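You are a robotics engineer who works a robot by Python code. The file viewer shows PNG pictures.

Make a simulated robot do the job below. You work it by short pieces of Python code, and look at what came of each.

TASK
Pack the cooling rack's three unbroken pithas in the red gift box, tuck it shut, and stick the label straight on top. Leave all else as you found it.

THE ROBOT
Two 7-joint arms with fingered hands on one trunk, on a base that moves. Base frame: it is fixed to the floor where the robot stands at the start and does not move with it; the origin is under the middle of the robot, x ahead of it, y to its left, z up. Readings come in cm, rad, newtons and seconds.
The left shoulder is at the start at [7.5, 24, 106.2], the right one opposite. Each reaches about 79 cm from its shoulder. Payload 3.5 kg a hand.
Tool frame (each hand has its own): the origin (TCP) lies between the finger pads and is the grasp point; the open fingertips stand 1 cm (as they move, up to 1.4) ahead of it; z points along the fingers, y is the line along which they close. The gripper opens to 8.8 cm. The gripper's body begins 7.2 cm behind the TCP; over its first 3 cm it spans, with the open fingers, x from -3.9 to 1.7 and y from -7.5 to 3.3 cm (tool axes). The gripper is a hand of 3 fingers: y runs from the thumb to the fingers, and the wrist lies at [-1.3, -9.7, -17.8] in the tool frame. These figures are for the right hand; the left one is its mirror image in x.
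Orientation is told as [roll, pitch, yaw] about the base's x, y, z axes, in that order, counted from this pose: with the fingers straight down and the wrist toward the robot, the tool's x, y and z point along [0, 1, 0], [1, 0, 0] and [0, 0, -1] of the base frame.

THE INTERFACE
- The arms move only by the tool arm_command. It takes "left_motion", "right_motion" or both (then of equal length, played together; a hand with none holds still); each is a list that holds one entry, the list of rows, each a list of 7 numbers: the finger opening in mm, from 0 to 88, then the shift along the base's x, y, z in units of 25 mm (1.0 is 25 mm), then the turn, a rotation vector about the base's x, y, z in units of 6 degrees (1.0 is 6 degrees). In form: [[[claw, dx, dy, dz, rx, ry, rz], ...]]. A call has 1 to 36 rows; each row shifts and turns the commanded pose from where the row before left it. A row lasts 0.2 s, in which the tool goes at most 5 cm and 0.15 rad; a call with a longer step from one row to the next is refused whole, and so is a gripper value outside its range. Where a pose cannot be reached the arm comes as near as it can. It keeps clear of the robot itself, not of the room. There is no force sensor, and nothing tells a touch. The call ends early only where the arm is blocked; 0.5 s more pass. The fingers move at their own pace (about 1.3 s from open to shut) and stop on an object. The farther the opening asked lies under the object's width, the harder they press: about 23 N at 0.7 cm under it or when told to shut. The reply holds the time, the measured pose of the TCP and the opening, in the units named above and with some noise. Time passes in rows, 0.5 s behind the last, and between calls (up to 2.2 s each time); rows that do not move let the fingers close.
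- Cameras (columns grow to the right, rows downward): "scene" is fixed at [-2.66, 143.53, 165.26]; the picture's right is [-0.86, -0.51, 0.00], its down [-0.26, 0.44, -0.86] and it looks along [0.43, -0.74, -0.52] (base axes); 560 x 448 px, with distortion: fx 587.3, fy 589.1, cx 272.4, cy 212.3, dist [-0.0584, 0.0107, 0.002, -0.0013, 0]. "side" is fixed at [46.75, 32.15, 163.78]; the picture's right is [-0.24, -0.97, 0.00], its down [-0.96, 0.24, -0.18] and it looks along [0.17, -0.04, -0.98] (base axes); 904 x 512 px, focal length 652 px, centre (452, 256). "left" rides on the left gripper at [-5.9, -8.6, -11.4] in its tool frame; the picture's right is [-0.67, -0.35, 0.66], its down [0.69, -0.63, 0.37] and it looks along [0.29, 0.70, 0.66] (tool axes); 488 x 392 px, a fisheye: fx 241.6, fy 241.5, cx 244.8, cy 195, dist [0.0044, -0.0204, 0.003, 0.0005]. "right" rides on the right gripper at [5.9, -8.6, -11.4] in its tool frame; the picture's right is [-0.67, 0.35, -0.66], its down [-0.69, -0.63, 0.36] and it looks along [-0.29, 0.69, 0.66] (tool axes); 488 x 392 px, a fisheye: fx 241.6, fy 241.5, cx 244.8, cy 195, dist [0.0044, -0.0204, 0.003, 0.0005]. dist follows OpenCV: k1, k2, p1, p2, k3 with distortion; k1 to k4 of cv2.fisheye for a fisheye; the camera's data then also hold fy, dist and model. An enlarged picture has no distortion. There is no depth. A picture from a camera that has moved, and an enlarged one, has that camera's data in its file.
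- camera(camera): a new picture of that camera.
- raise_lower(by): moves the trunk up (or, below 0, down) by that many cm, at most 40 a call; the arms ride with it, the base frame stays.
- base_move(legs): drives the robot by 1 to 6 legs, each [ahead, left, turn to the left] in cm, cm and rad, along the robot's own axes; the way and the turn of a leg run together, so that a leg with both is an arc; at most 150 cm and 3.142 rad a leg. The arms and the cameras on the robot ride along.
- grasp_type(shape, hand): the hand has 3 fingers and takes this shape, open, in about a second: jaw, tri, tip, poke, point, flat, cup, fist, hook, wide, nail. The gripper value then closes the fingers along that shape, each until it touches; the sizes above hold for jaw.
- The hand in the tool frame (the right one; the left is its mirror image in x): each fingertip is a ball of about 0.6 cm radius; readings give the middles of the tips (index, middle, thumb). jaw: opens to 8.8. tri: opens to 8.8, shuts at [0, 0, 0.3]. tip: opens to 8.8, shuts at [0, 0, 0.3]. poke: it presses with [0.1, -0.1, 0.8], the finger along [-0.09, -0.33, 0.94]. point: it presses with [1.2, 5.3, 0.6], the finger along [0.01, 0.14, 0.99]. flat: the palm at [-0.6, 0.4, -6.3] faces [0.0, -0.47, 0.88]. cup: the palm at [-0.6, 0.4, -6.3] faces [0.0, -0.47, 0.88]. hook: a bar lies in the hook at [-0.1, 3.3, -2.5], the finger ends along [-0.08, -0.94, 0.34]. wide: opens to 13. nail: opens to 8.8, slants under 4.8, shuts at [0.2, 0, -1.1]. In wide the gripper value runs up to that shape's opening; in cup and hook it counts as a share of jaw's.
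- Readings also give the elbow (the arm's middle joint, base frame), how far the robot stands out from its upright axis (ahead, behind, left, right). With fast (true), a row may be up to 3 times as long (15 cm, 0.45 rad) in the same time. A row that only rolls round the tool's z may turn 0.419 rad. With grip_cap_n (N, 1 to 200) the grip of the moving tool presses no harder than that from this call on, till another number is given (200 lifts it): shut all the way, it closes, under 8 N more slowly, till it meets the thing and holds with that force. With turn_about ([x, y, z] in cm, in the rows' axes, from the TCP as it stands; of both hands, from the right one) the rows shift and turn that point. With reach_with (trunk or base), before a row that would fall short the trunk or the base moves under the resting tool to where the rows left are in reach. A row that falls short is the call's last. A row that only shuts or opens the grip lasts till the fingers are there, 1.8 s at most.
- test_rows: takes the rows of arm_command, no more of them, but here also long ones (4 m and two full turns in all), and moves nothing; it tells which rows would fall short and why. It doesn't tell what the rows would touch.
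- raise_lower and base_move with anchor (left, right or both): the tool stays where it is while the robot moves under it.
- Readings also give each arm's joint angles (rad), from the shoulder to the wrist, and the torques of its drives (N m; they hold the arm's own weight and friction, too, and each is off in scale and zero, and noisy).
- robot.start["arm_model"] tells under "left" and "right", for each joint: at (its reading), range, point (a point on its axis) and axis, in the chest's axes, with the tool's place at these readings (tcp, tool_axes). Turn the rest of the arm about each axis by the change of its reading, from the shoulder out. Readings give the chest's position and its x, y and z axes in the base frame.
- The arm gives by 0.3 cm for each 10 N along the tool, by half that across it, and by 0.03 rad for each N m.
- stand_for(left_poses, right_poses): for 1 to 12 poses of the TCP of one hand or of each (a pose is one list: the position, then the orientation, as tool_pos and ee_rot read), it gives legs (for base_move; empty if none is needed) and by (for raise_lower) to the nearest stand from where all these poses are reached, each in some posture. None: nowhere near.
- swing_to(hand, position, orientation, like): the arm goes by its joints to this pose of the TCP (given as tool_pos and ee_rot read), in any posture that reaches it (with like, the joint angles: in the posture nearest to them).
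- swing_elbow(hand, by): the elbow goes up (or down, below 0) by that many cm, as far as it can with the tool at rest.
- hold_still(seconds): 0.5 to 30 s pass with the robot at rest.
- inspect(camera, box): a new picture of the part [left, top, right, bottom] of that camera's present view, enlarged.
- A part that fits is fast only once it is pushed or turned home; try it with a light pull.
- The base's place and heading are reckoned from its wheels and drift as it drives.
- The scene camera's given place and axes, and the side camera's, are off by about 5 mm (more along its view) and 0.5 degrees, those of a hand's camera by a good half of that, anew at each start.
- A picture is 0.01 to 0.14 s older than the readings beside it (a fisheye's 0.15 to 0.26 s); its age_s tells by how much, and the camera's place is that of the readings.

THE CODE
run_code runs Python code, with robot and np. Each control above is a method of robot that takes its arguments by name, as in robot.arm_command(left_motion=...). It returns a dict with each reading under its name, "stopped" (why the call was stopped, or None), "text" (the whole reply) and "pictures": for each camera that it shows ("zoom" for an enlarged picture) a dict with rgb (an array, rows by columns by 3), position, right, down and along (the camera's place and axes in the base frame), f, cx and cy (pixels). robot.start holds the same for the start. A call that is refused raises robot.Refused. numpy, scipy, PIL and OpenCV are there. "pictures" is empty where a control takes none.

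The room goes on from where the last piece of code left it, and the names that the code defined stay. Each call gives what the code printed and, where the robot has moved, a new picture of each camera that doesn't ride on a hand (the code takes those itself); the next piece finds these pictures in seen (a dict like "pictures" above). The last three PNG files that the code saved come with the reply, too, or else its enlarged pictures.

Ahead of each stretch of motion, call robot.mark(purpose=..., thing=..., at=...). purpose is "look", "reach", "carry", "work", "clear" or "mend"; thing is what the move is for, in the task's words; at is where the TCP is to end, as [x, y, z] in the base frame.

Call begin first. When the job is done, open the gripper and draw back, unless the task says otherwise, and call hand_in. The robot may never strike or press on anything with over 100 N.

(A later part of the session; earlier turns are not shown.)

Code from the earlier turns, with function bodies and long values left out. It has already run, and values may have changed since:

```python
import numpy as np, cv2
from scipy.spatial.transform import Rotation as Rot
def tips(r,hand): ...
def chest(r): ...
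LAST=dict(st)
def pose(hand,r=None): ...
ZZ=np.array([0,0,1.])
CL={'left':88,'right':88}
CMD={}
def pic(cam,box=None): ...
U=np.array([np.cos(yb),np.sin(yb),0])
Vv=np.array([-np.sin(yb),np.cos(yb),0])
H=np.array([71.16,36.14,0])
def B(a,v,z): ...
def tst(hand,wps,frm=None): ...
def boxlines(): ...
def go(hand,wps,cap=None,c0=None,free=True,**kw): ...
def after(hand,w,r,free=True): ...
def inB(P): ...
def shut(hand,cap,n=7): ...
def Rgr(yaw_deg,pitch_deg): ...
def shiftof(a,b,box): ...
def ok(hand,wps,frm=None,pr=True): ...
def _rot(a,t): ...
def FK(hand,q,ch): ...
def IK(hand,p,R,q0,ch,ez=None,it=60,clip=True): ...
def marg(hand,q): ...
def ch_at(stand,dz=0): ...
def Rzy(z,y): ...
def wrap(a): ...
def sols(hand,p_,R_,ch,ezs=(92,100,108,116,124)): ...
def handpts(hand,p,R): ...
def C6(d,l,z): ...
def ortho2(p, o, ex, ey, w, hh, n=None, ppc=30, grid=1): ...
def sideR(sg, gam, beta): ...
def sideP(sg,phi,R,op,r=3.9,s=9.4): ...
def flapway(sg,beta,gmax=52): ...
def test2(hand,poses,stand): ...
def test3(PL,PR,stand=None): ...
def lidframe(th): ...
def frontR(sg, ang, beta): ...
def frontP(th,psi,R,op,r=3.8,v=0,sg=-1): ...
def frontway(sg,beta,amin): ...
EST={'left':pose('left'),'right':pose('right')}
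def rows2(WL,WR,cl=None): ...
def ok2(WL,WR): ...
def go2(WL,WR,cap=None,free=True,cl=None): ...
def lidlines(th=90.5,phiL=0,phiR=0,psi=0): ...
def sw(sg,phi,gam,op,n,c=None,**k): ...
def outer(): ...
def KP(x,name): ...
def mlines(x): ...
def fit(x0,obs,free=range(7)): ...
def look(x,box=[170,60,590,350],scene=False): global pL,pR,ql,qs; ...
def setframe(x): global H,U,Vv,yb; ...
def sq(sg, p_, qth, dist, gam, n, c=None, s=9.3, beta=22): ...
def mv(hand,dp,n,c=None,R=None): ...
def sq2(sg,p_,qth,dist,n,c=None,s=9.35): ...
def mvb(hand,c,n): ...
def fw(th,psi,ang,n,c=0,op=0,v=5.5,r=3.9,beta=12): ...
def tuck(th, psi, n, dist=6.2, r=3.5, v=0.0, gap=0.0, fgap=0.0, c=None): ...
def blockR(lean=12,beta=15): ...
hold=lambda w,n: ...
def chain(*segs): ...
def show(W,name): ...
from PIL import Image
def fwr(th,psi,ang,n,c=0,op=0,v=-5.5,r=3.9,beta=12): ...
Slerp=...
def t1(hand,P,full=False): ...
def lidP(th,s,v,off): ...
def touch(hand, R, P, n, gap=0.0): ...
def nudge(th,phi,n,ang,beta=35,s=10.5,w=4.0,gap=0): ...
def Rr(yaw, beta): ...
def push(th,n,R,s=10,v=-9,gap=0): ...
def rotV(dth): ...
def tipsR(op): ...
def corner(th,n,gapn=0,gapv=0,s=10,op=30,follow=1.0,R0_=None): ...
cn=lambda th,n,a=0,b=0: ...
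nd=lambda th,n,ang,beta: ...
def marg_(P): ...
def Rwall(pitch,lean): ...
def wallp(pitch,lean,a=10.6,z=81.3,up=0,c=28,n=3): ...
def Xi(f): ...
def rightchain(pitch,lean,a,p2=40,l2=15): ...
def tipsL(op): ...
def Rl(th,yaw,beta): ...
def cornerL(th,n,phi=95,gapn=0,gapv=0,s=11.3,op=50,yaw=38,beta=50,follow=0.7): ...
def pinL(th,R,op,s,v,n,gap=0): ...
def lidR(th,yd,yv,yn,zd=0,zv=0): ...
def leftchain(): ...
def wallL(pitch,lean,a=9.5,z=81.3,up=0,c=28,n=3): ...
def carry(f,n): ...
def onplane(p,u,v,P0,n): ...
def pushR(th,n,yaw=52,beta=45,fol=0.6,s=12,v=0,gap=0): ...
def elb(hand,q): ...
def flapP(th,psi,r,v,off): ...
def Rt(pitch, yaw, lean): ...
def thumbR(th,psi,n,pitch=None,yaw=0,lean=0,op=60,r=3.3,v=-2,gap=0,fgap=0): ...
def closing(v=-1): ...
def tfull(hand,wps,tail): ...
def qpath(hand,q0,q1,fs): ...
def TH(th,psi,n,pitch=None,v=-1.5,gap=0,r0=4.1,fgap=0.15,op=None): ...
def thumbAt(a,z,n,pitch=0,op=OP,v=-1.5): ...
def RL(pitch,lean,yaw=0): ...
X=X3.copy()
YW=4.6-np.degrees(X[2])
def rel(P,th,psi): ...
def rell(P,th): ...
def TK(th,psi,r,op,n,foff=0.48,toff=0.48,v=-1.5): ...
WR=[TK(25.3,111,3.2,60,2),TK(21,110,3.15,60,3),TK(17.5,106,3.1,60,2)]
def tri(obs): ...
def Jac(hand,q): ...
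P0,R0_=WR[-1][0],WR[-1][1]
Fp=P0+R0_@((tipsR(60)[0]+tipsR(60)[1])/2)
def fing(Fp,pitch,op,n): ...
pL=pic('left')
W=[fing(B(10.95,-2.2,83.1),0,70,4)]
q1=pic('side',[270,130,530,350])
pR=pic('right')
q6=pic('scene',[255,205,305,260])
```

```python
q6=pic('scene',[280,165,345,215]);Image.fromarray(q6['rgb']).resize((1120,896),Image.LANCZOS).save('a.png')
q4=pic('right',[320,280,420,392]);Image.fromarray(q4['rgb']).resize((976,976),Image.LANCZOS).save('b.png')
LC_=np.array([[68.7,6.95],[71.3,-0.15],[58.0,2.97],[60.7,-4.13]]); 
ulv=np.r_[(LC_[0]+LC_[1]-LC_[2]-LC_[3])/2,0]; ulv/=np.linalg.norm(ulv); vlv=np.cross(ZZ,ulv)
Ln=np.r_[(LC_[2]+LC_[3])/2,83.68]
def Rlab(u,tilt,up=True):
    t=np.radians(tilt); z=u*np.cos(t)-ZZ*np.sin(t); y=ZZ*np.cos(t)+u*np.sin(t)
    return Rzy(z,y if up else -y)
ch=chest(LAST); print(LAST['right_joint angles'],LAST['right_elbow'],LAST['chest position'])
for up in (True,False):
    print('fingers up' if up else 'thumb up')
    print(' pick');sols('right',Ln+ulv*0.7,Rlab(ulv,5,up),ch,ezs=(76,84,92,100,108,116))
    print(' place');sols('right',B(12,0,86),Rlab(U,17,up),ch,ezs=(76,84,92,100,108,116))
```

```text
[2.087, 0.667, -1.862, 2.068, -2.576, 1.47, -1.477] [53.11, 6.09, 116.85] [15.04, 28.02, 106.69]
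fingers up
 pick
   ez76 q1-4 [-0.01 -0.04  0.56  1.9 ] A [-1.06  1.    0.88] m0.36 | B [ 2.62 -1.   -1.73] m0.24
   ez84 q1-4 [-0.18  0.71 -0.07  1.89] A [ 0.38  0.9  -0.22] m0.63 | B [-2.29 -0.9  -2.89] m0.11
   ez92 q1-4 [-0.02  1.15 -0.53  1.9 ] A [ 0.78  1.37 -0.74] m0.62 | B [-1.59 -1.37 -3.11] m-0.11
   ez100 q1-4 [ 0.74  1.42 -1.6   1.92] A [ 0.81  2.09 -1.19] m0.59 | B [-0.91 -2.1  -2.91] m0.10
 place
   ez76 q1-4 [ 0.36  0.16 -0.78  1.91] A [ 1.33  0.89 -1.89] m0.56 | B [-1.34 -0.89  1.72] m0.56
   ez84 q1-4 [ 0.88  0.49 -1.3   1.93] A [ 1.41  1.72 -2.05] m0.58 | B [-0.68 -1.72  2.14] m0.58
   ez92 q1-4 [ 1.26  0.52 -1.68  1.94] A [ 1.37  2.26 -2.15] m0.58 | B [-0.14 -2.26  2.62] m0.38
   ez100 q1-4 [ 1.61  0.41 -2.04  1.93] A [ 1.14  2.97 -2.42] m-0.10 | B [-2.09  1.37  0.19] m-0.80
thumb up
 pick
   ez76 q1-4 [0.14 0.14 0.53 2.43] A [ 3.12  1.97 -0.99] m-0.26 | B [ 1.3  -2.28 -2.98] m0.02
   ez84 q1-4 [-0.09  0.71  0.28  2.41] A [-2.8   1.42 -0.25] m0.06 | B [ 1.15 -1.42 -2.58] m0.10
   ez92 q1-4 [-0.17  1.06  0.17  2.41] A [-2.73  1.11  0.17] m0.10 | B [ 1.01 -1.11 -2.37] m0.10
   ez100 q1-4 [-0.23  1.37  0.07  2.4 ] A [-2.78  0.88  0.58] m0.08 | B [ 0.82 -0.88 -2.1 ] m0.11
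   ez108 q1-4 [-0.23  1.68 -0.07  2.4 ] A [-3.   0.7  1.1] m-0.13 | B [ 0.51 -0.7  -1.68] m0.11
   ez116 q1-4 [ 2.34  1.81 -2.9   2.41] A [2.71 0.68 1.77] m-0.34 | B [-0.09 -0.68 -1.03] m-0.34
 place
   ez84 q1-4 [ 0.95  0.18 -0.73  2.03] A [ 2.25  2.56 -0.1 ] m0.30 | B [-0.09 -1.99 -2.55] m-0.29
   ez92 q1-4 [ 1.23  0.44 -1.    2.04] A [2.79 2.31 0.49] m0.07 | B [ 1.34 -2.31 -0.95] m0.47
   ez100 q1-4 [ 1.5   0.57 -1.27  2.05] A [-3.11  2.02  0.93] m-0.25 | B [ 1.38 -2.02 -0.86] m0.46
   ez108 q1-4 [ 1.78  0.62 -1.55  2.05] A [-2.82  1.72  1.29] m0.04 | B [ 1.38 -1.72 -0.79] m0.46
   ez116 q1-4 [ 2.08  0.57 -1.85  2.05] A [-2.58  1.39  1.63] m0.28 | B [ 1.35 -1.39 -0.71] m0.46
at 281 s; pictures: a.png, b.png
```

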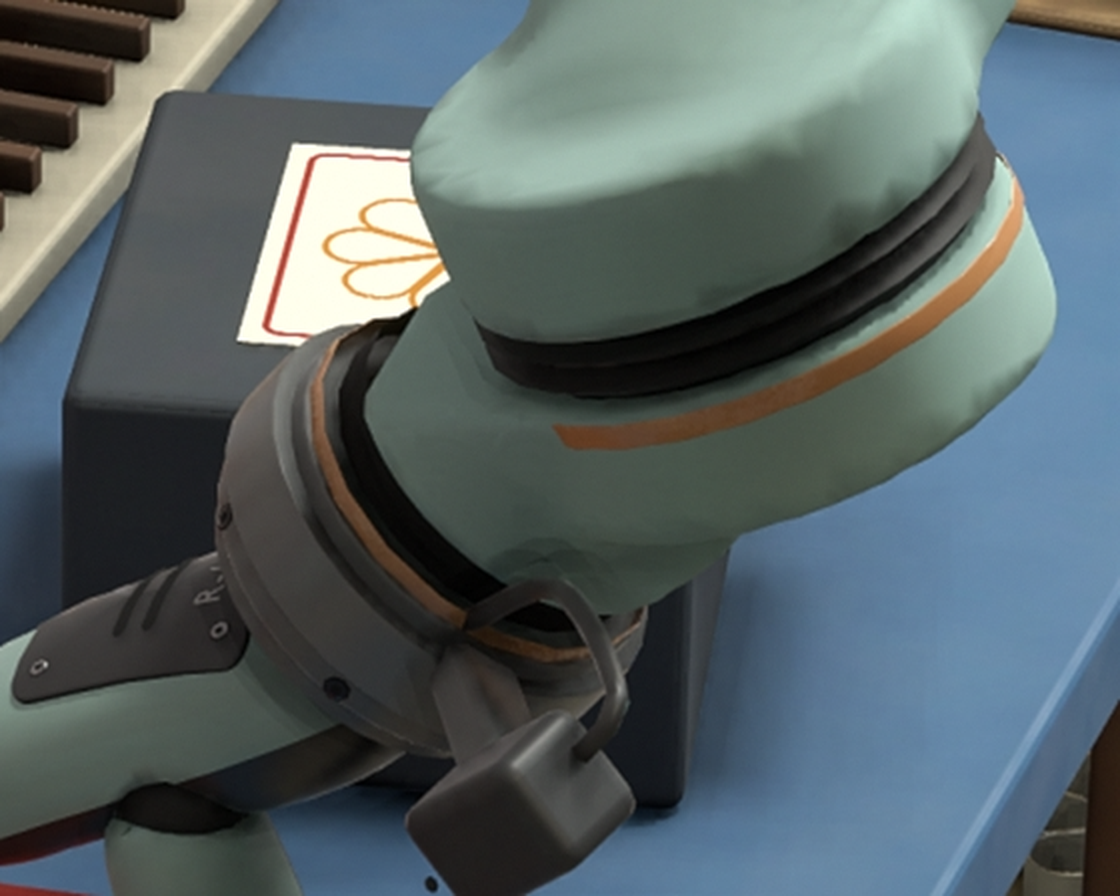

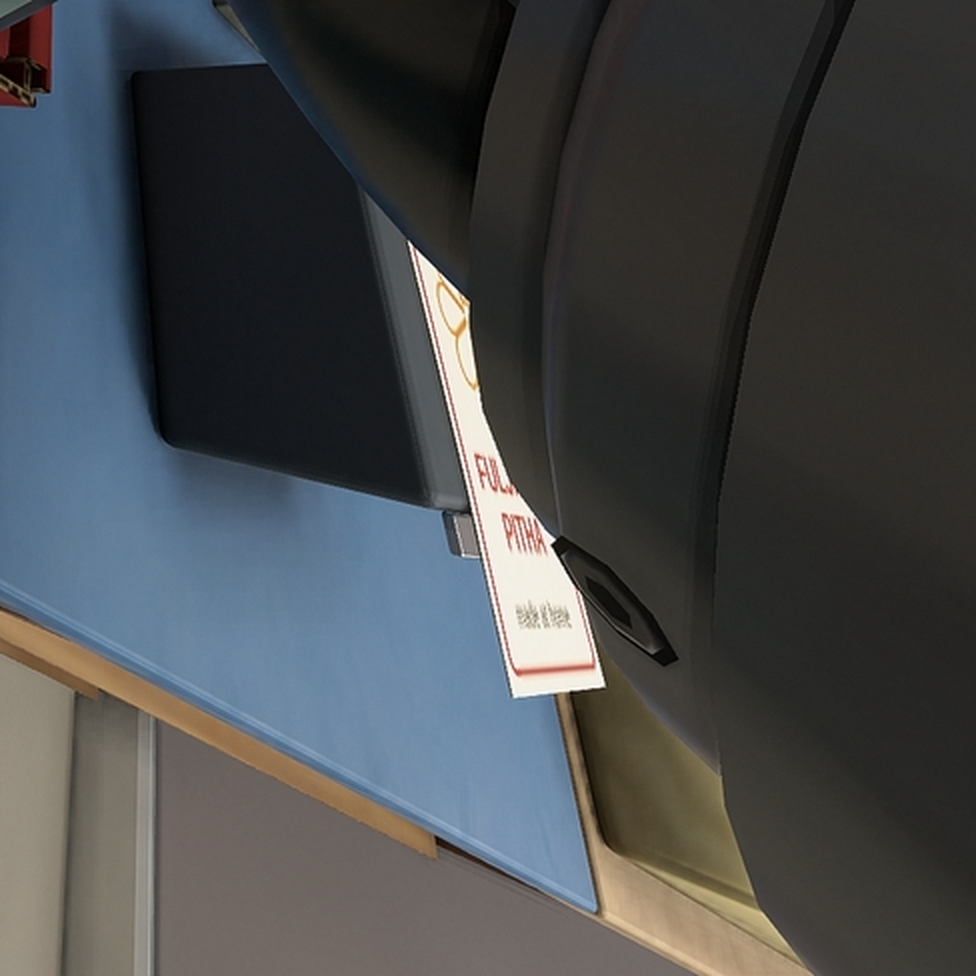

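```python
ch=chest(LAST); q0=np.array(LAST['right_joint angles'])
Rk=Rlab(ulv,4); Ppick=Ln+ulv*0.9+ZZ*0.15; Ppre=Ppick-ulv*4.5+ZZ*0.2
for ez in (84,90,96):
    r_=IK('right',Ppre,Rk,np.array([-0.18,0.71,-0.07,1.89,0.38,0.9,-0.22]),ch,ez=ez); print(ez,r_[0],r_[1][3],r_[1][5],r_[2])
q1=IK('right',Ppre,Rk,np.array([-0.18,0.71,-0.07,1.89,0.38,0.9,-0.22]),ch,ez=90)[0]
for f in np.linspace(0,1,9):
    q=q0+(q1-q0)*f; o=FK('right',q,ch); print(round(f,2),o[0],'z',o[1][:,2],'y',o[1][:,1],'elbow',o[2][3],'wr',o[2][5])
pr,Rr0=EST['right']; print(np.degrees(Rot.from_matrix(Rr0.T@Rk).magnitude()))
sr=Slerp([0,1],Rot.from_matrix([Rr0,Rk]))
Pl=(B(12,0,86),Rlab(U,17))
for mid in [np.array([56,15,92.]),np.array([52,12,92.]),np.array([56,5,93.])]:
    W=[(pr+ZZ*4,Rr0),(mid,sr(0.5).as_matrix()),(Ppre+np.array([-1,2,2]),sr(0.95).as_matrix()),(Ppre,Rk),(Ppick,Rk),(Ppick+ZZ*4-ulv*2,Rk),Pl]
    print(t1('right',W,True))
```

```text
84 [-0.31  0.6   0.05  1.94  0.18  0.93 -0.06] [ 12.07 -14.02  84.01] [39.16 -9.46 75.61] True
90 [-0.27  0.97 -0.25  1.95  0.57  1.22 -0.54] [ 17.03 -20.8   90.  ] [39.16 -9.47 75.62] True
96 [-0.04  1.31 -0.7   1.96  0.72  1.66 -0.9 ] [ 24.98 -23.93  96.  ] [39.16 -9.48 75.62] True
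0.0 [58.27 32.1  83.81] z [ 0.  0. -1.] y [1.   0.09 0.  ] elbow [ 53.19   5.96 116.8 ] wr [ 48.67  29.89 101.55]
0.12 [48.42 31.46 78.31] z [-0.51  0.19 -0.84] y [ 0.82 -0.21 -0.54] elbow [ 54.4    2.76 108.91] wr [49.18 29.   98.44]
0.25 [39.81 32.12 78.63] z [-0.78  0.45 -0.45] y [ 0.28 -0.39 -0.88] elbow [ 53.26  -0.97 101.35] wr [50.19 26.95 95.28]
0.38 [35.6  33.04 82.92] z [-0.72  0.7   0.01] y [-0.37 -0.38 -0.85] elbow [49.95 -4.97 94.74] wr [51.27 23.56 91.67]
0.5 [36.91 32.61 88.11] z [-0.39  0.86  0.34] y [-0.86 -0.21 -0.46] elbow [44.79 -9.01 89.65] wr [51.76 18.79 87.54]
0.62 [42.49 29.25 91.34] z [0.07 0.88 0.47] y [-1.    0.03  0.09] elbow [ 38.29 -12.81  86.47] wr [51.03 12.73 83.22]
0.75 [49.44 22.1  91.21] z [0.49 0.78 0.39] y [-0.77  0.19  0.61] elbow [ 31.04 -16.16  85.47] wr [48.64  5.69 79.31]
0.88 [54.64 11.35 88.17] z [0.79 0.58 0.18] y [-0.35  0.19  0.92] elbow [ 23.73 -18.87  86.7 ] wr [44.57 -1.89 76.55]
1.0 [55.98 -1.84 84.03] z [ 0.93  0.35 -0.07] y [0.07 0.02 1.  ] elbow [ 17.03 -20.8   90.  ] wr [39.16 -9.47 75.62]
87.00090069352356
right hand would fall short: row 2, 3, 4, 5, 6, 7 (row 2: joint 5 at its end (1 is at the shoulder); short by 10.8 cm and 0.454 rad; another posture of the arm reaches the last pose; with reach_with the robot looks for a place from which the rows are in reach)
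right hand would fall short: row 2, 3, 4, 5, 6, 7 (row 2: joint 4, 5 at its end (1 is at the shoulder); short by 13.9 cm and 0.489 rad; another posture of the arm reaches the last pose; with reach_with the robot looks for a place from which the rows are in reach)
right hand would fall short: row 2, 3, 4, 5, 6, 7 (row 2: joint 5 at its end (1 is at the shoulder); short by 18.6 cm and 0.506 rad; another posture of the arm reaches the last pose; with reach_with the robot looks for a place from which the rows are in reach)
at 284 s; pictures: scene, side
```

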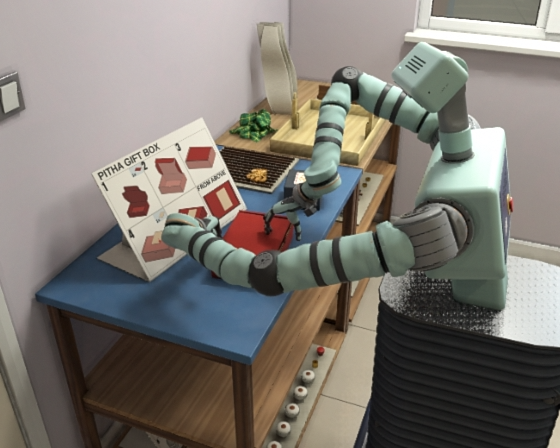

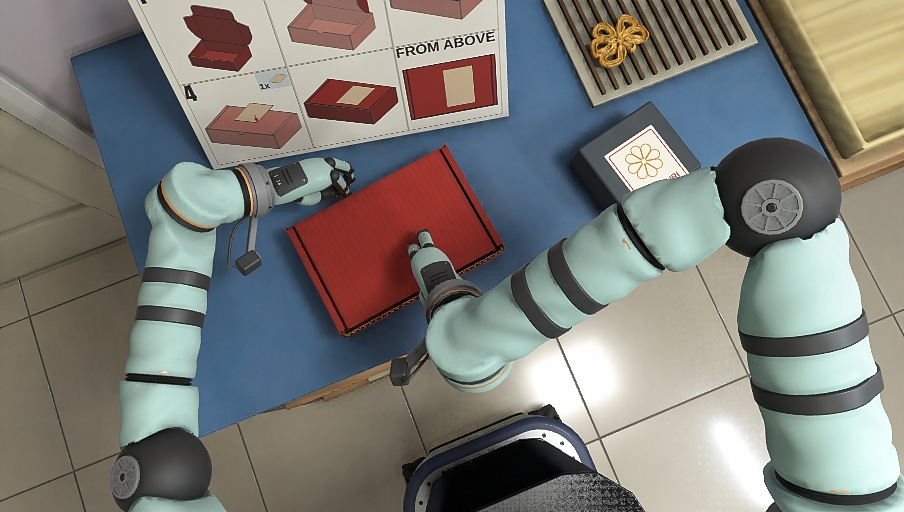

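```python
def Rp(pitch,yaw,roll=0):
    p=np.radians(pitch); u=np.array([np.cos(np.radians(yaw)),np.sin(np.radians(yaw)),0])
    z=u*np.sin(p)-ZZ*np.cos(p); y=u*np.cos(p)+ZZ*np.sin(p)
    return Rot.from_rotvec(z*np.radians(roll)).as_matrix()@Rzy(z,y)
def ang(*Rs): return round(sum(np.degrees(Rot.from_matrix(a.T@b).magnitude()) for a,b in zip(Rs,Rs[1:])))
tailP=[(Ppre,Rk),(Ppick,Rk),(Ppick+ZZ*4-ulv*2,Rk),Pl]
for P2,P3 in [((57,12,91),(56,0,90)),((60,8,93),(58,-3,91))]:
  for (p2,y2,r2),(p3,y3,r3) in [((5,30,0),(40,50,0)),((0,20,0),(25,45,0)),((10,45,0),(50,55,0)),((0,5,0),(20,20,0)),((0,45,0),(30,70,0)),((20,60,30),(55,60,20)),((10,10,0),(45,25,0))]:
    R2=Rp(p2,y2,r2);R3=Rp(p3,y3,r3)
    W=[(pr+ZZ*4,Rr0),(np.array(P2,float),R2),(np.array(P3,float),R3)]+tailP
    print(P2,(p2,y2,r2),(p3,y3,r3),ang(Rr0,R2,R3,Rk),t1('right',W)[:120].replace('right hand would fall short','X'))
```

```text
(57, 12, 91) (5, 30, 0) (40, 50, 0) 119 every row is in reach
(57, 12, 91) (0, 20, 0) (25, 45, 0) 115 X: row 4, 5, 6, 7 (row 4: joint 3, 7 at its end (1 is at the shoulder); short by 4.1 cm and 0.
(57, 12, 91) (10, 45, 0) (50, 55, 0) 131 every row is in reach
(57, 12, 91) (0, 5, 0) (20, 20, 0) 91 X: row 3, 4, 5, 6, 7 (row 3: joint 3, 4 at its end (1 is at the shoulder); short by 11.1 cm an
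(57, 12, 91) (0, 45, 0) (30, 70, 0) 152 X: row 3, 4 (row 3: joint 3, 7 at its end (1 is at the shoulder); short by 9.7 cm and 0.541 ra
(57, 12, 91) (20, 60, 30) (55, 60, 20) 116 X: row 2, 3, 4, 5, 6, 7 (row 2: joint 4, 5 at its end (1 is at the shoulder); short by 7.4 cm 
(57, 12, 91) (10, 10, 0) (45, 25, 0) 90 X: row 2, 3, 4, 5, 6, 7 (row 2: joint 3, 4 at its end (1 is at the shoulder); short by 5.1 cm 
(60, 8, 93) (5, 30, 0) (40, 50, 0) 119 every row is in reach
(60, 8, 93) (0, 20, 0) (25, 45, 0) 115 X: row 3, 4 (row 3: joint 7 at its end (1 is at the shoulder); short by 4.5 cm and 0.244 rad; 
(60, 8, 93) (10, 45, 0) (50, 55, 0) 131 X: row 3, 4 (row 3: joint 3, 7 at its end (1 is at the shoulder); short by 11.4 cm and 0.716 r
(60, 8, 93) (0, 5, 0) (20, 20, 0) 91 X: row 4, 5, 6, 7 (row 4: joint 2, 3, 5 at its end (1 is at the shoulder); short by 5.7 cm and
(60, 8, 93) (0, 45, 0) (30, 70, 0) 152 X: row 2, 3, 4, 5, 6, 7 (row 2: joint 7 at its end (1 is at the shoulder); short by 0.8 cm and
(60, 8, 93) (20, 60, 30) (55, 60, 20) 116 every row is in reach
(60, 8, 93) (10, 10, 0) (45, 25, 0) 90 X: row 3, 4, 5, 6, 7 (row 3: joint 4 at its end (1 is at the shoulder); short by 11.0 cm and 0
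at 286 s; pictures: scene, side
```

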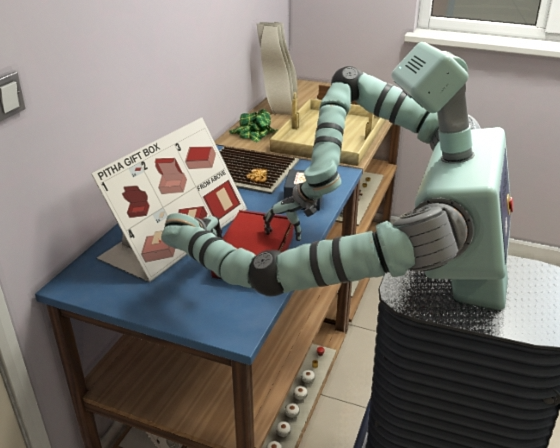

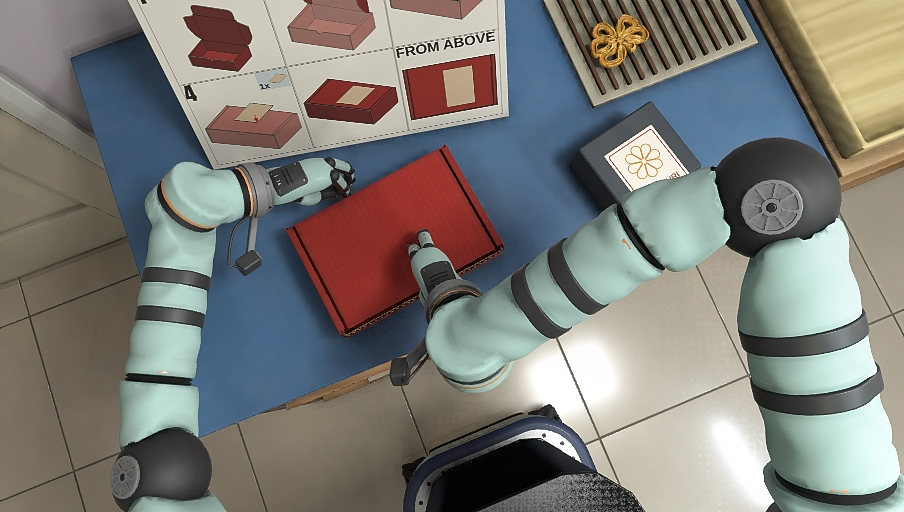

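```python
import inspect as _i
print(X,U,Vv,H)
print(Ppick,Ppre,Rk,ulv,Ln)
print(LAST.keys())
s=robot.camera(camera='side'); Image.fromarray(s['pictures']['side']['rgb']).save('a.png')
s=robot.camera(camera='scene'); Image.fromarray(s['pictures']['scene']['rgb']).save('b.png')
```

```text
[72.43 37.52  0.26 54.06 85.3  95.   88.12] [0.97 0.26 0.  ] [-0.26  0.97  0.  ] [72.43 37.52  0.  ]
[60.19 -0.26 83.83] [55.98 -1.84 84.03] [[-0.35  0.07  0.93]
 [ 0.94  0.02  0.35]
 [ 0.    1.   -0.07]] [0.94 0.35 0.  ] [59.35 -0.58 83.68]
dict_keys(['stopped', 'text', 't', 'left_tool_pos', 'left_ee_rot', 'left_width', 'left_shape', 'left_fingertips', 'left_joint angles', 'left_joint torques', 'left_elbow', 'right_tool_pos', 'right_ee_rot', 'right_width', 'right_shape', 'right_fingertips', 'right_joint angles', 'right_joint torques', 'right_elbow', 'trunk travel left (down, up)', 'robot x, y, heading', 'stands out', 'chest position', 'chest axes', 'pictures', 'arm_model', "right joints allow a turn about the tool's z of", 'right hand out of reach, approached as far as the arm can', "left joints allow a turn about the tool's z of"])
at 289 s; pictures: a.png, b.png
```

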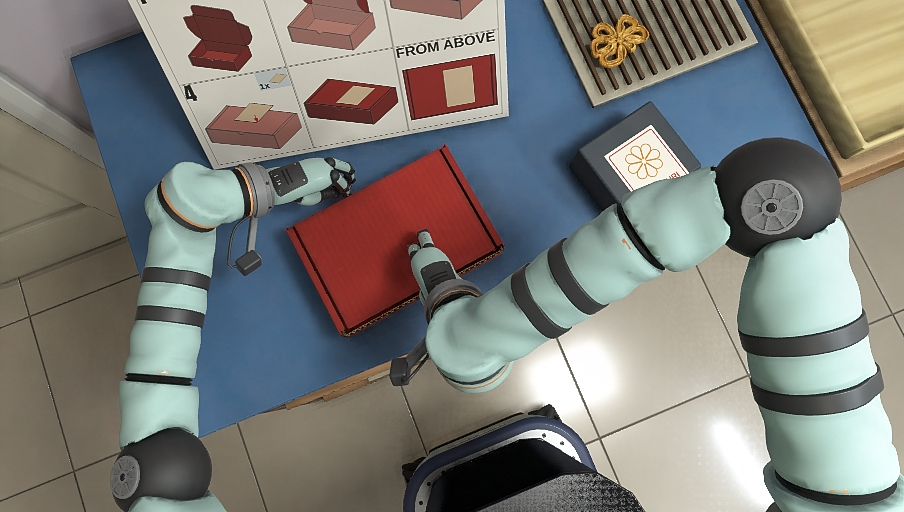

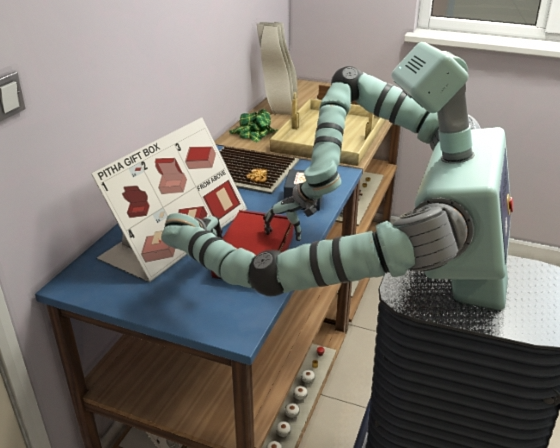

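```python
z=robot.inspect(camera='side',box=[180,0,520,170]); Image.fromarray(z['pictures']['zoom']['rgb']).save('a.png')
z=robot.inspect(camera='side',box=[260,120,530,350]); Image.fromarray(z['pictures']['zoom']['rgb']).save('b.png')
pr,Rr0=pose('right'); print(pr,Rr0)
pl,Rl0=pose('left'); print(pl,Rl0)
print(EST,CL)
```

```text
[58.57 32.35 83.3 ] [[-0.1  1.   0. ]
 [ 1.   0.1  0. ]
 [-0.   0.  -1. ]]
[73.12 40.59 80.79] [[ 0.96  0.29 -0.03]
 [ 0.26 -0.88 -0.4 ]
 [-0.14  0.37 -0.92]]
{'left': (array([73.12, 40.52, 80.88]), array([[ 0.96,  0.29, -0.03],
       [ 0.26, -0.88, -0.4 ],
       [-0.14,  0.37, -0.92]])), 'right': (array([58.46, 32.37, 83.38]), array([[-0.1,  1. ,  0. ],
       [ 1. ,  0.1,  0. ],
       [ 0. ,  0. , -1. ]]))} {'left': 0, 'right': 70}
at 289 s; pictures: a.png, b.png
```

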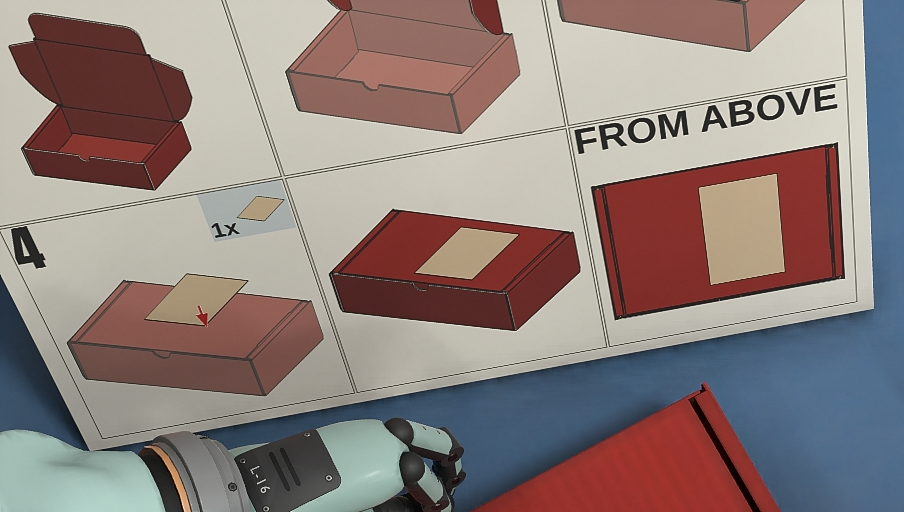

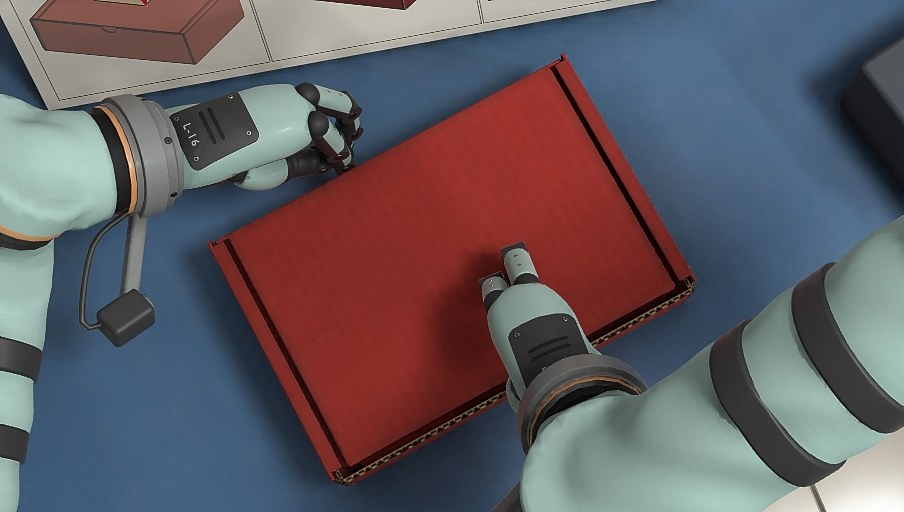

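```python
z=robot.inspect(camera='side',box=[395,40,515,130]); im=z['pictures']['zoom']['rgb']; Image.fromarray(im).save('a.png'); print(im.shape)
z2=robot.inspect(camera='side',box=[295,55,415,135]); im2=z2['pictures']['zoom']['rgb']; Image.fromarray(im2).save('b.png'); print(im2.shape)
z3=robot.inspect(camera='side',box=[195,65,315,160]); im3=z3['pictures']['zoom']['rgb']; Image.fromarray(im3).save('c.png'); print(im3.shape)
```

```text
(512, 904, 3)
(512, 904, 3)
(512, 904, 3)
at 289 s; pictures: a.png, b.png, c.png
```

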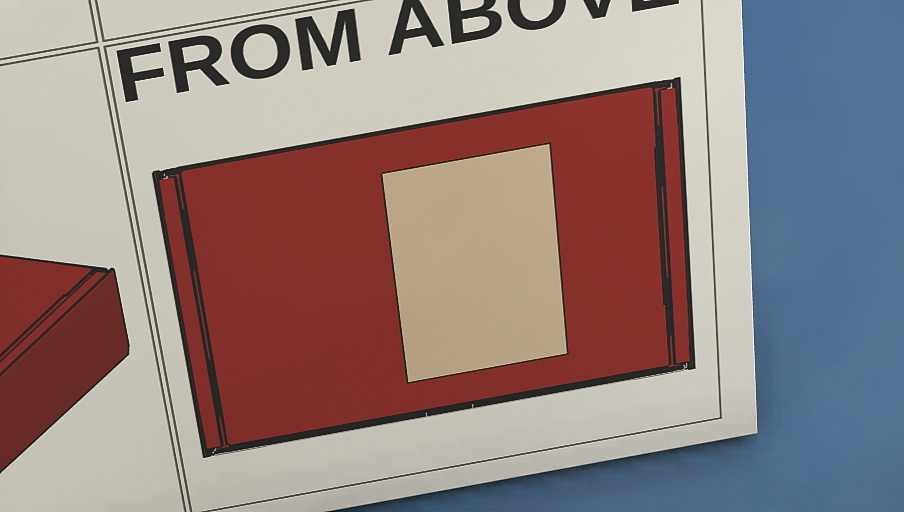

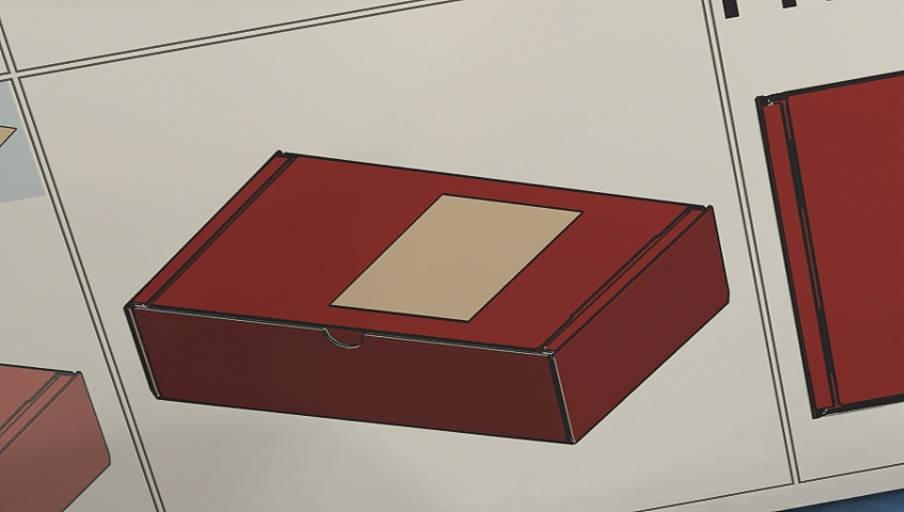

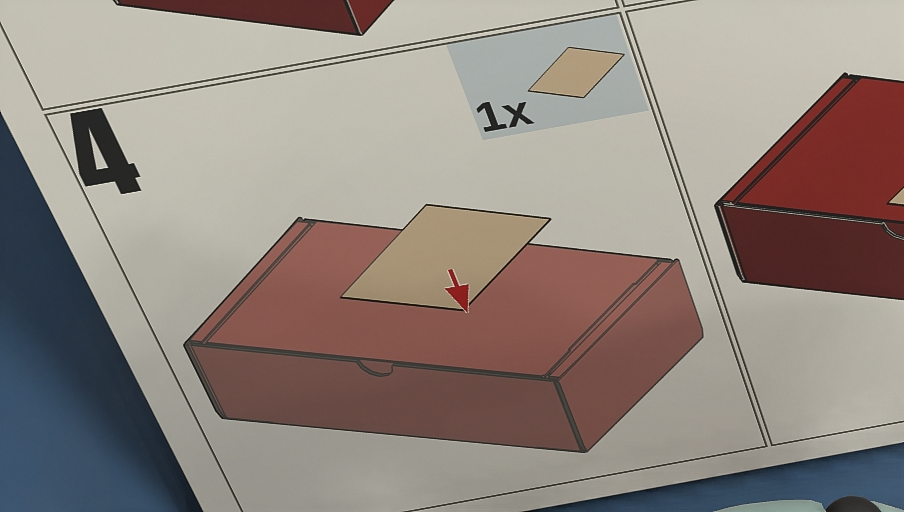

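```python
import cv2
src=np.float32([[153,172],[680,78],[694,368],[204,457]]); dst=np.float32([[11.6,-0.25],[-11.6,-0.25],[-11.6,15.1],[11.6,15.1]])
Hh=cv2.getPerspectiveTransform(src,dst)
L=cv2.perspectiveTransform(np.float32([[[382,173],[550,143],[568,354],[408,383],[426,413],[473,405]]]),Hh)[0]; print(L, L[:4].mean(0))
src=np.float32([[280,152],[712,207],[553,354],[126,306]])
Hh=cv2.getPerspectiveTransform(src,dst)
L=cv2.perspectiveTransform(np.float32([[[443,194],[582,212],[469,322],[330,305]]]),Hh)[0]; print(L, L[:4].mean(0))
```

```text
[[ 1.77  1.81]
 [-5.7   1.81]
 [-5.75 13.04]
 [ 1.76 13.04]
 [ 1.1  14.89]
 [-1.12 14.92]] [-1.98  7.42]
[[ 2.02  1.62]
 [-5.53  1.67]
 [-5.71 12.97]
 [ 1.93 12.87]] [-1.82  7.28]
at 289 s; pictures: none, as the robot has not moved
```

```python
LV=-1.95; LA=7.4
pr,Rr0=EST['right']; pl,Rl0=EST['left']
print((np.array(tips(LAST,'right'))-pose('right')[0])@pose('right')[1])
for name,(m1,m2) in {'A':((57,12,91),(56,0,90)),'B':((60,8,93),(58,-3,91))}.items():
    WR=[(pr+[0,0,4],Rr0,70,2),(np.array(m1,float),Rp(5,30),45,7),(np.array(m2,float),Rp(40,50),28,6),(Ppre,Rk,28,9)]
    print(name); ok('right',WR)
    print(tfull('right',WR,[(Ppick,Rk,28),(Ppick+[0,0,4],Rk,28),(B(12,LV,89),Rlab(U,10),28),(B(12,LV,86),Rlab(U,17),28),(B(17,LV,86),Rlab(U,17),28)]))
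Rw=RL(0,22)
WL=[(pl-0.6*U+[0,0,1.5],Rl0,0,2),(pl-0.8*U+[0,0,5],Rl0,0,3),(B(-1.5,1.5,87.5),Rw,0,4)]
ok('left',WL)
print(tfull('left',WL,[(B(2.8,LV,84),Rw,0),(B(7.4,LV,83),Rw,0),(B(12,LV-2.5,83),Rw,0),(B(12,LV+2.5,83),Rw,0)]))
```

```text
[[ 0.53  4.09  0.3 ]
 [-0.85  4.1   0.2 ]
 [-0.02 -4.18  0.18]]
A
(24, np.float64(3.91), np.float64(0.145)) every row is in reach
((24, np.float64(3.91), np.float64(0.145)), 'right hand would fall short: row 29 (row 29: joint 6, 7 at its end (1 is at the shoulder); short by 2.6 cm and 0.0 rad; another posture of the arm reaches the last pose; ')
B
(24, np.float64(4.72), np.float64(0.145)) right hand would fall short: row 12, 13, 14, 22, 23 (row 12: joint 7 at its end (1 is at the shoulder); short by 2.5 cm and 0.14 rad; another posture of the arm reaches t
((24, np.float64(4.72), np.float64(0.145)), 'right hand would fall short: row 12, 13, 14, 15, 16, 29 (row 12: joint 7 at its end (1 is at the shoulder); short by 2.5 cm and 0.14 rad; another posture of the arm reach')
(9, np.float64(1.35), np.float64(0.048)) every row is in reach
((9, np.float64(1.35), np.float64(0.048)), 'every row is in reach')
at 289 s; pictures: scene, side
```

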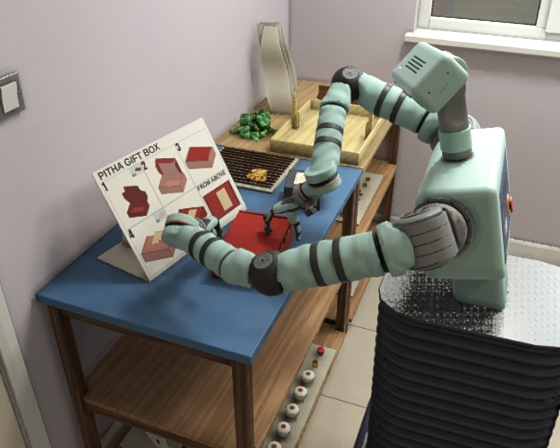

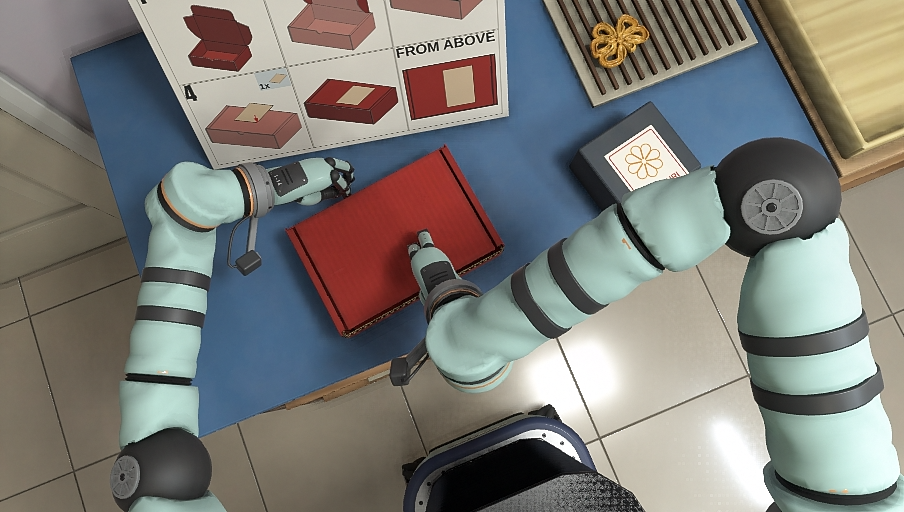

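```python
ch=chest(LAST) if len(_i.signature(chest).parameters)>0 else chest()
for nm,p_,R_ in [('pre',Ppre,Rk),('pick',Ppick,Rk),('above',B(12,LV,89),Rlab(U,10)),('place',B(12,LV,86),Rlab(U,17)),('place12',B(12,LV,85),Rlab(U,12)),('back',B(15.5,LV,85),Rlab(U,17)),('back2',B(17,LV,86),Rlab(U,17))]:
    print(nm); sols('right',p_,R_,ch,ezs=(80,86,92,100,108,116))
```

```text
pre
   ez80 q1-4 [-0.27  0.31  0.26  1.95] A [-0.32  0.87  0.4 ] m0.56 | B [-3.01 -0.87 -2.29] m-0.15
   ez86 q1-4 [-0.31  0.73 -0.05  1.94] A [ 0.35  1.01 -0.24] m0.57 | B [-2.25 -1.01 -2.85] m0.16
   ez92 q1-4 [-0.23  1.09 -0.36  1.95] A [ 0.64  1.35 -0.66] m0.56 | B [-1.73 -1.35 -3.04] m-0.04
   ez100 q1-4 [ 0.47  1.47 -1.39  1.98] A [ 0.69  2.09 -1.2 ] m0.53 | B [-1.02 -2.11 -2.91] m0.10
pick
   ez80 q1-4 [-0.16  0.44  0.13  1.88] A [-0.07  0.8   0.19] m0.64 | B [-2.8  -0.8  -2.54] m0.07
   ez86 q1-4 [-0.15  0.83 -0.19  1.88] A [ 0.53  1.03 -0.4 ] m0.64 | B [-2.06 -1.03 -2.99] m0.01
   ez92 q1-4 [-0.    1.15 -0.56  1.89] A [ 0.77  1.4  -0.76] m0.63 | B [-1.57 -1.4  -3.1 ] m-0.10
   ez100 q1-4 [ 0.78  1.41 -1.65  1.91] A [ 0.79  2.14 -1.22] m0.60 | B [-0.87 -2.14 -2.88] m0.12
above
   ez80 q1-4 [ 0.64  0.44 -1.02  1.96] A [ 1.3   1.33 -1.92] m0.55 | B [-1.09 -1.33  1.97] m0.55
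   ez86 q1-4 [ 0.94  0.57 -1.34  1.97] A [ 1.31  1.79 -2.03] m0.54 | B [-0.72 -1.79  2.23] m0.54
   ez92 q1-4 [ 1.23  0.6  -1.63  1.97] A [ 1.27  2.2  -2.13] m0.54 | B [-0.32 -2.2   2.56] m0.44
   ez100 q1-4 [ 1.58  0.5  -2.    1.97] A [ 0.94  2.98 -2.53] m-0.12 | B [-2.13  1.53  0.18] m-0.77
place
   ez80 q1-4 [ 0.63  0.45 -1.05  1.96] A [ 1.41  1.36 -1.97] m0.55 | B [-0.96 -1.36  1.94] m0.55
   ez86 q1-4 [ 0.95  0.57 -1.37  1.97] A [ 1.41  1.81 -2.04] m0.54 | B [-0.6  -1.81  2.24] m0.54
   ez92 q1-4 [ 1.23  0.59 -1.67  1.97] A [ 1.38  2.21 -2.11] m0.54 | B [-0.2  -2.21  2.6 ] m0.40
   ez100 q1-4 [ 1.59  0.48 -2.04  1.97] A [ 1.19  2.87 -2.34] m-0.01 | B [-2.16  1.44  0.23] m-0.77
place12
   ez80 q1-4 [ 0.64  0.45 -1.08  1.87] A [ 1.26  1.39 -1.85] m0.64 | B [-1.09 -1.39  2.09] m0.64
   ez86 q1-4 [ 0.96  0.56 -1.44  1.88] A [ 1.28  1.87 -1.97] m0.63 | B [-0.67 -1.87  2.36] m0.64
   ez92 q1-4 [ 1.26  0.55 -1.76  1.88] A [ 1.24  2.32 -2.1 ] m0.54 | B [-0.19 -2.32  2.75] m0.25
back
   ez80 q1-4 [ 0.61  0.49 -1.15  2.03] A [ 1.32  1.48 -2.01] m0.49 | B [-0.96 -1.48  1.99] m0.49
   ez86 q1-4 [ 0.95  0.58 -1.49  2.03] A [ 1.29  1.98 -2.13] m0.48 | B [-0.56 -1.98  2.31] m0.48
   ez92 q1-4 [ 1.25  0.56 -1.79  2.03] A [ 1.18  2.46 -2.28] m0.41 | B [ 1.18  2.45 -2.28] m0.41
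back2
   ez80 q1-4 [ 0.6   0.5  -1.17  2.09] A [ 1.31  1.51 -2.07] m0.42 | B [-0.95 -1.51  1.95] m0.42
   ez86 q1-4 [ 0.95  0.59 -1.5   2.1 ] A [ 1.25  2.02 -2.2 ] m0.41 | B [-0.54 -2.02  2.29] m0.42
   ez92 q1-4 [ 1.25  0.57 -1.79  2.1 ] A [ 1.1   2.53 -2.39] m0.33 | B [-0.03 -2.53  2.76] m0.24
at 289 s; pictures: none, as the robot has not moved
```

```python
WR=[(pr+[0,0,4],Rr0,70,2),(np.array((57,12,91.)),Rp(5,30),45,7),(np.array((56,0,90.)),Rp(40,50),28,6),(Ppre,Rk,28,9)]
Pw=B(-1.5,1.5,87.5)
WL=[(pl-0.6*U+[0,0,1.5],Rl0,0,2),(pl-0.8*U+[0,0,5],Rl0,0,3),(Pw,Rw,0,5),(Pw,Rw,0,14)]
if ok2(WL,WR):
    robot.mark(purpose='reach',thing='label',at=[float(x) for x in Ppre])
    r=go2(WL,WR)
    print(r['stopped'],r['right_joint angles'],r['right_elbow'],r['right_width'])
    print((np.array(tips(LAST,'right'))-pose('right')[0])@pose('right')[1])
    pR=pic('right'); Image.fromarray(pR['rgb']).resize((976,784),Image.LANCZOS).save('a.png')
    ql=pic('side',[520,80,790,290]); Image.fromarray(ql['rgb']).save('b.png')
    qb=pic('side',[260,120,530,350]); Image.fromarray(qb['rgb']).save('c.png')
```

```text
(24, np.float64(1.37), np.float64(0.041)) (24, np.float64(3.91), np.float64(0.145)) every row is in reach
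left stopped None pos [73.37 39.38 87.47] err [-0.11  0.02 -0.03] roterr [ 0.44  0.34 -0.03] w 0.0 q [ 1.38  0.65 -0.83  1.09 -1.47  1.22  1.76]
right stopped None pos [56.03 -1.76 84.04] err [0.05 0.08 0.01] roterr [0.01 0.12 0.25] w 2.81 q [ 0.72  1.48 -1.7   1.99 -0.87 -2.28 -2.81]
None [0.717, 1.478, -1.702, 1.986, -0.866, -2.283, -2.812] [35.49, -22.26, 101.33] 2.81
[[ 0.57  2.07  0.24]
 [-0.94  1.97  0.32]
 [-0.04 -2.09  0.28]]
at 298 s; pictures: scene, side, a.png, b.png, c.png
```

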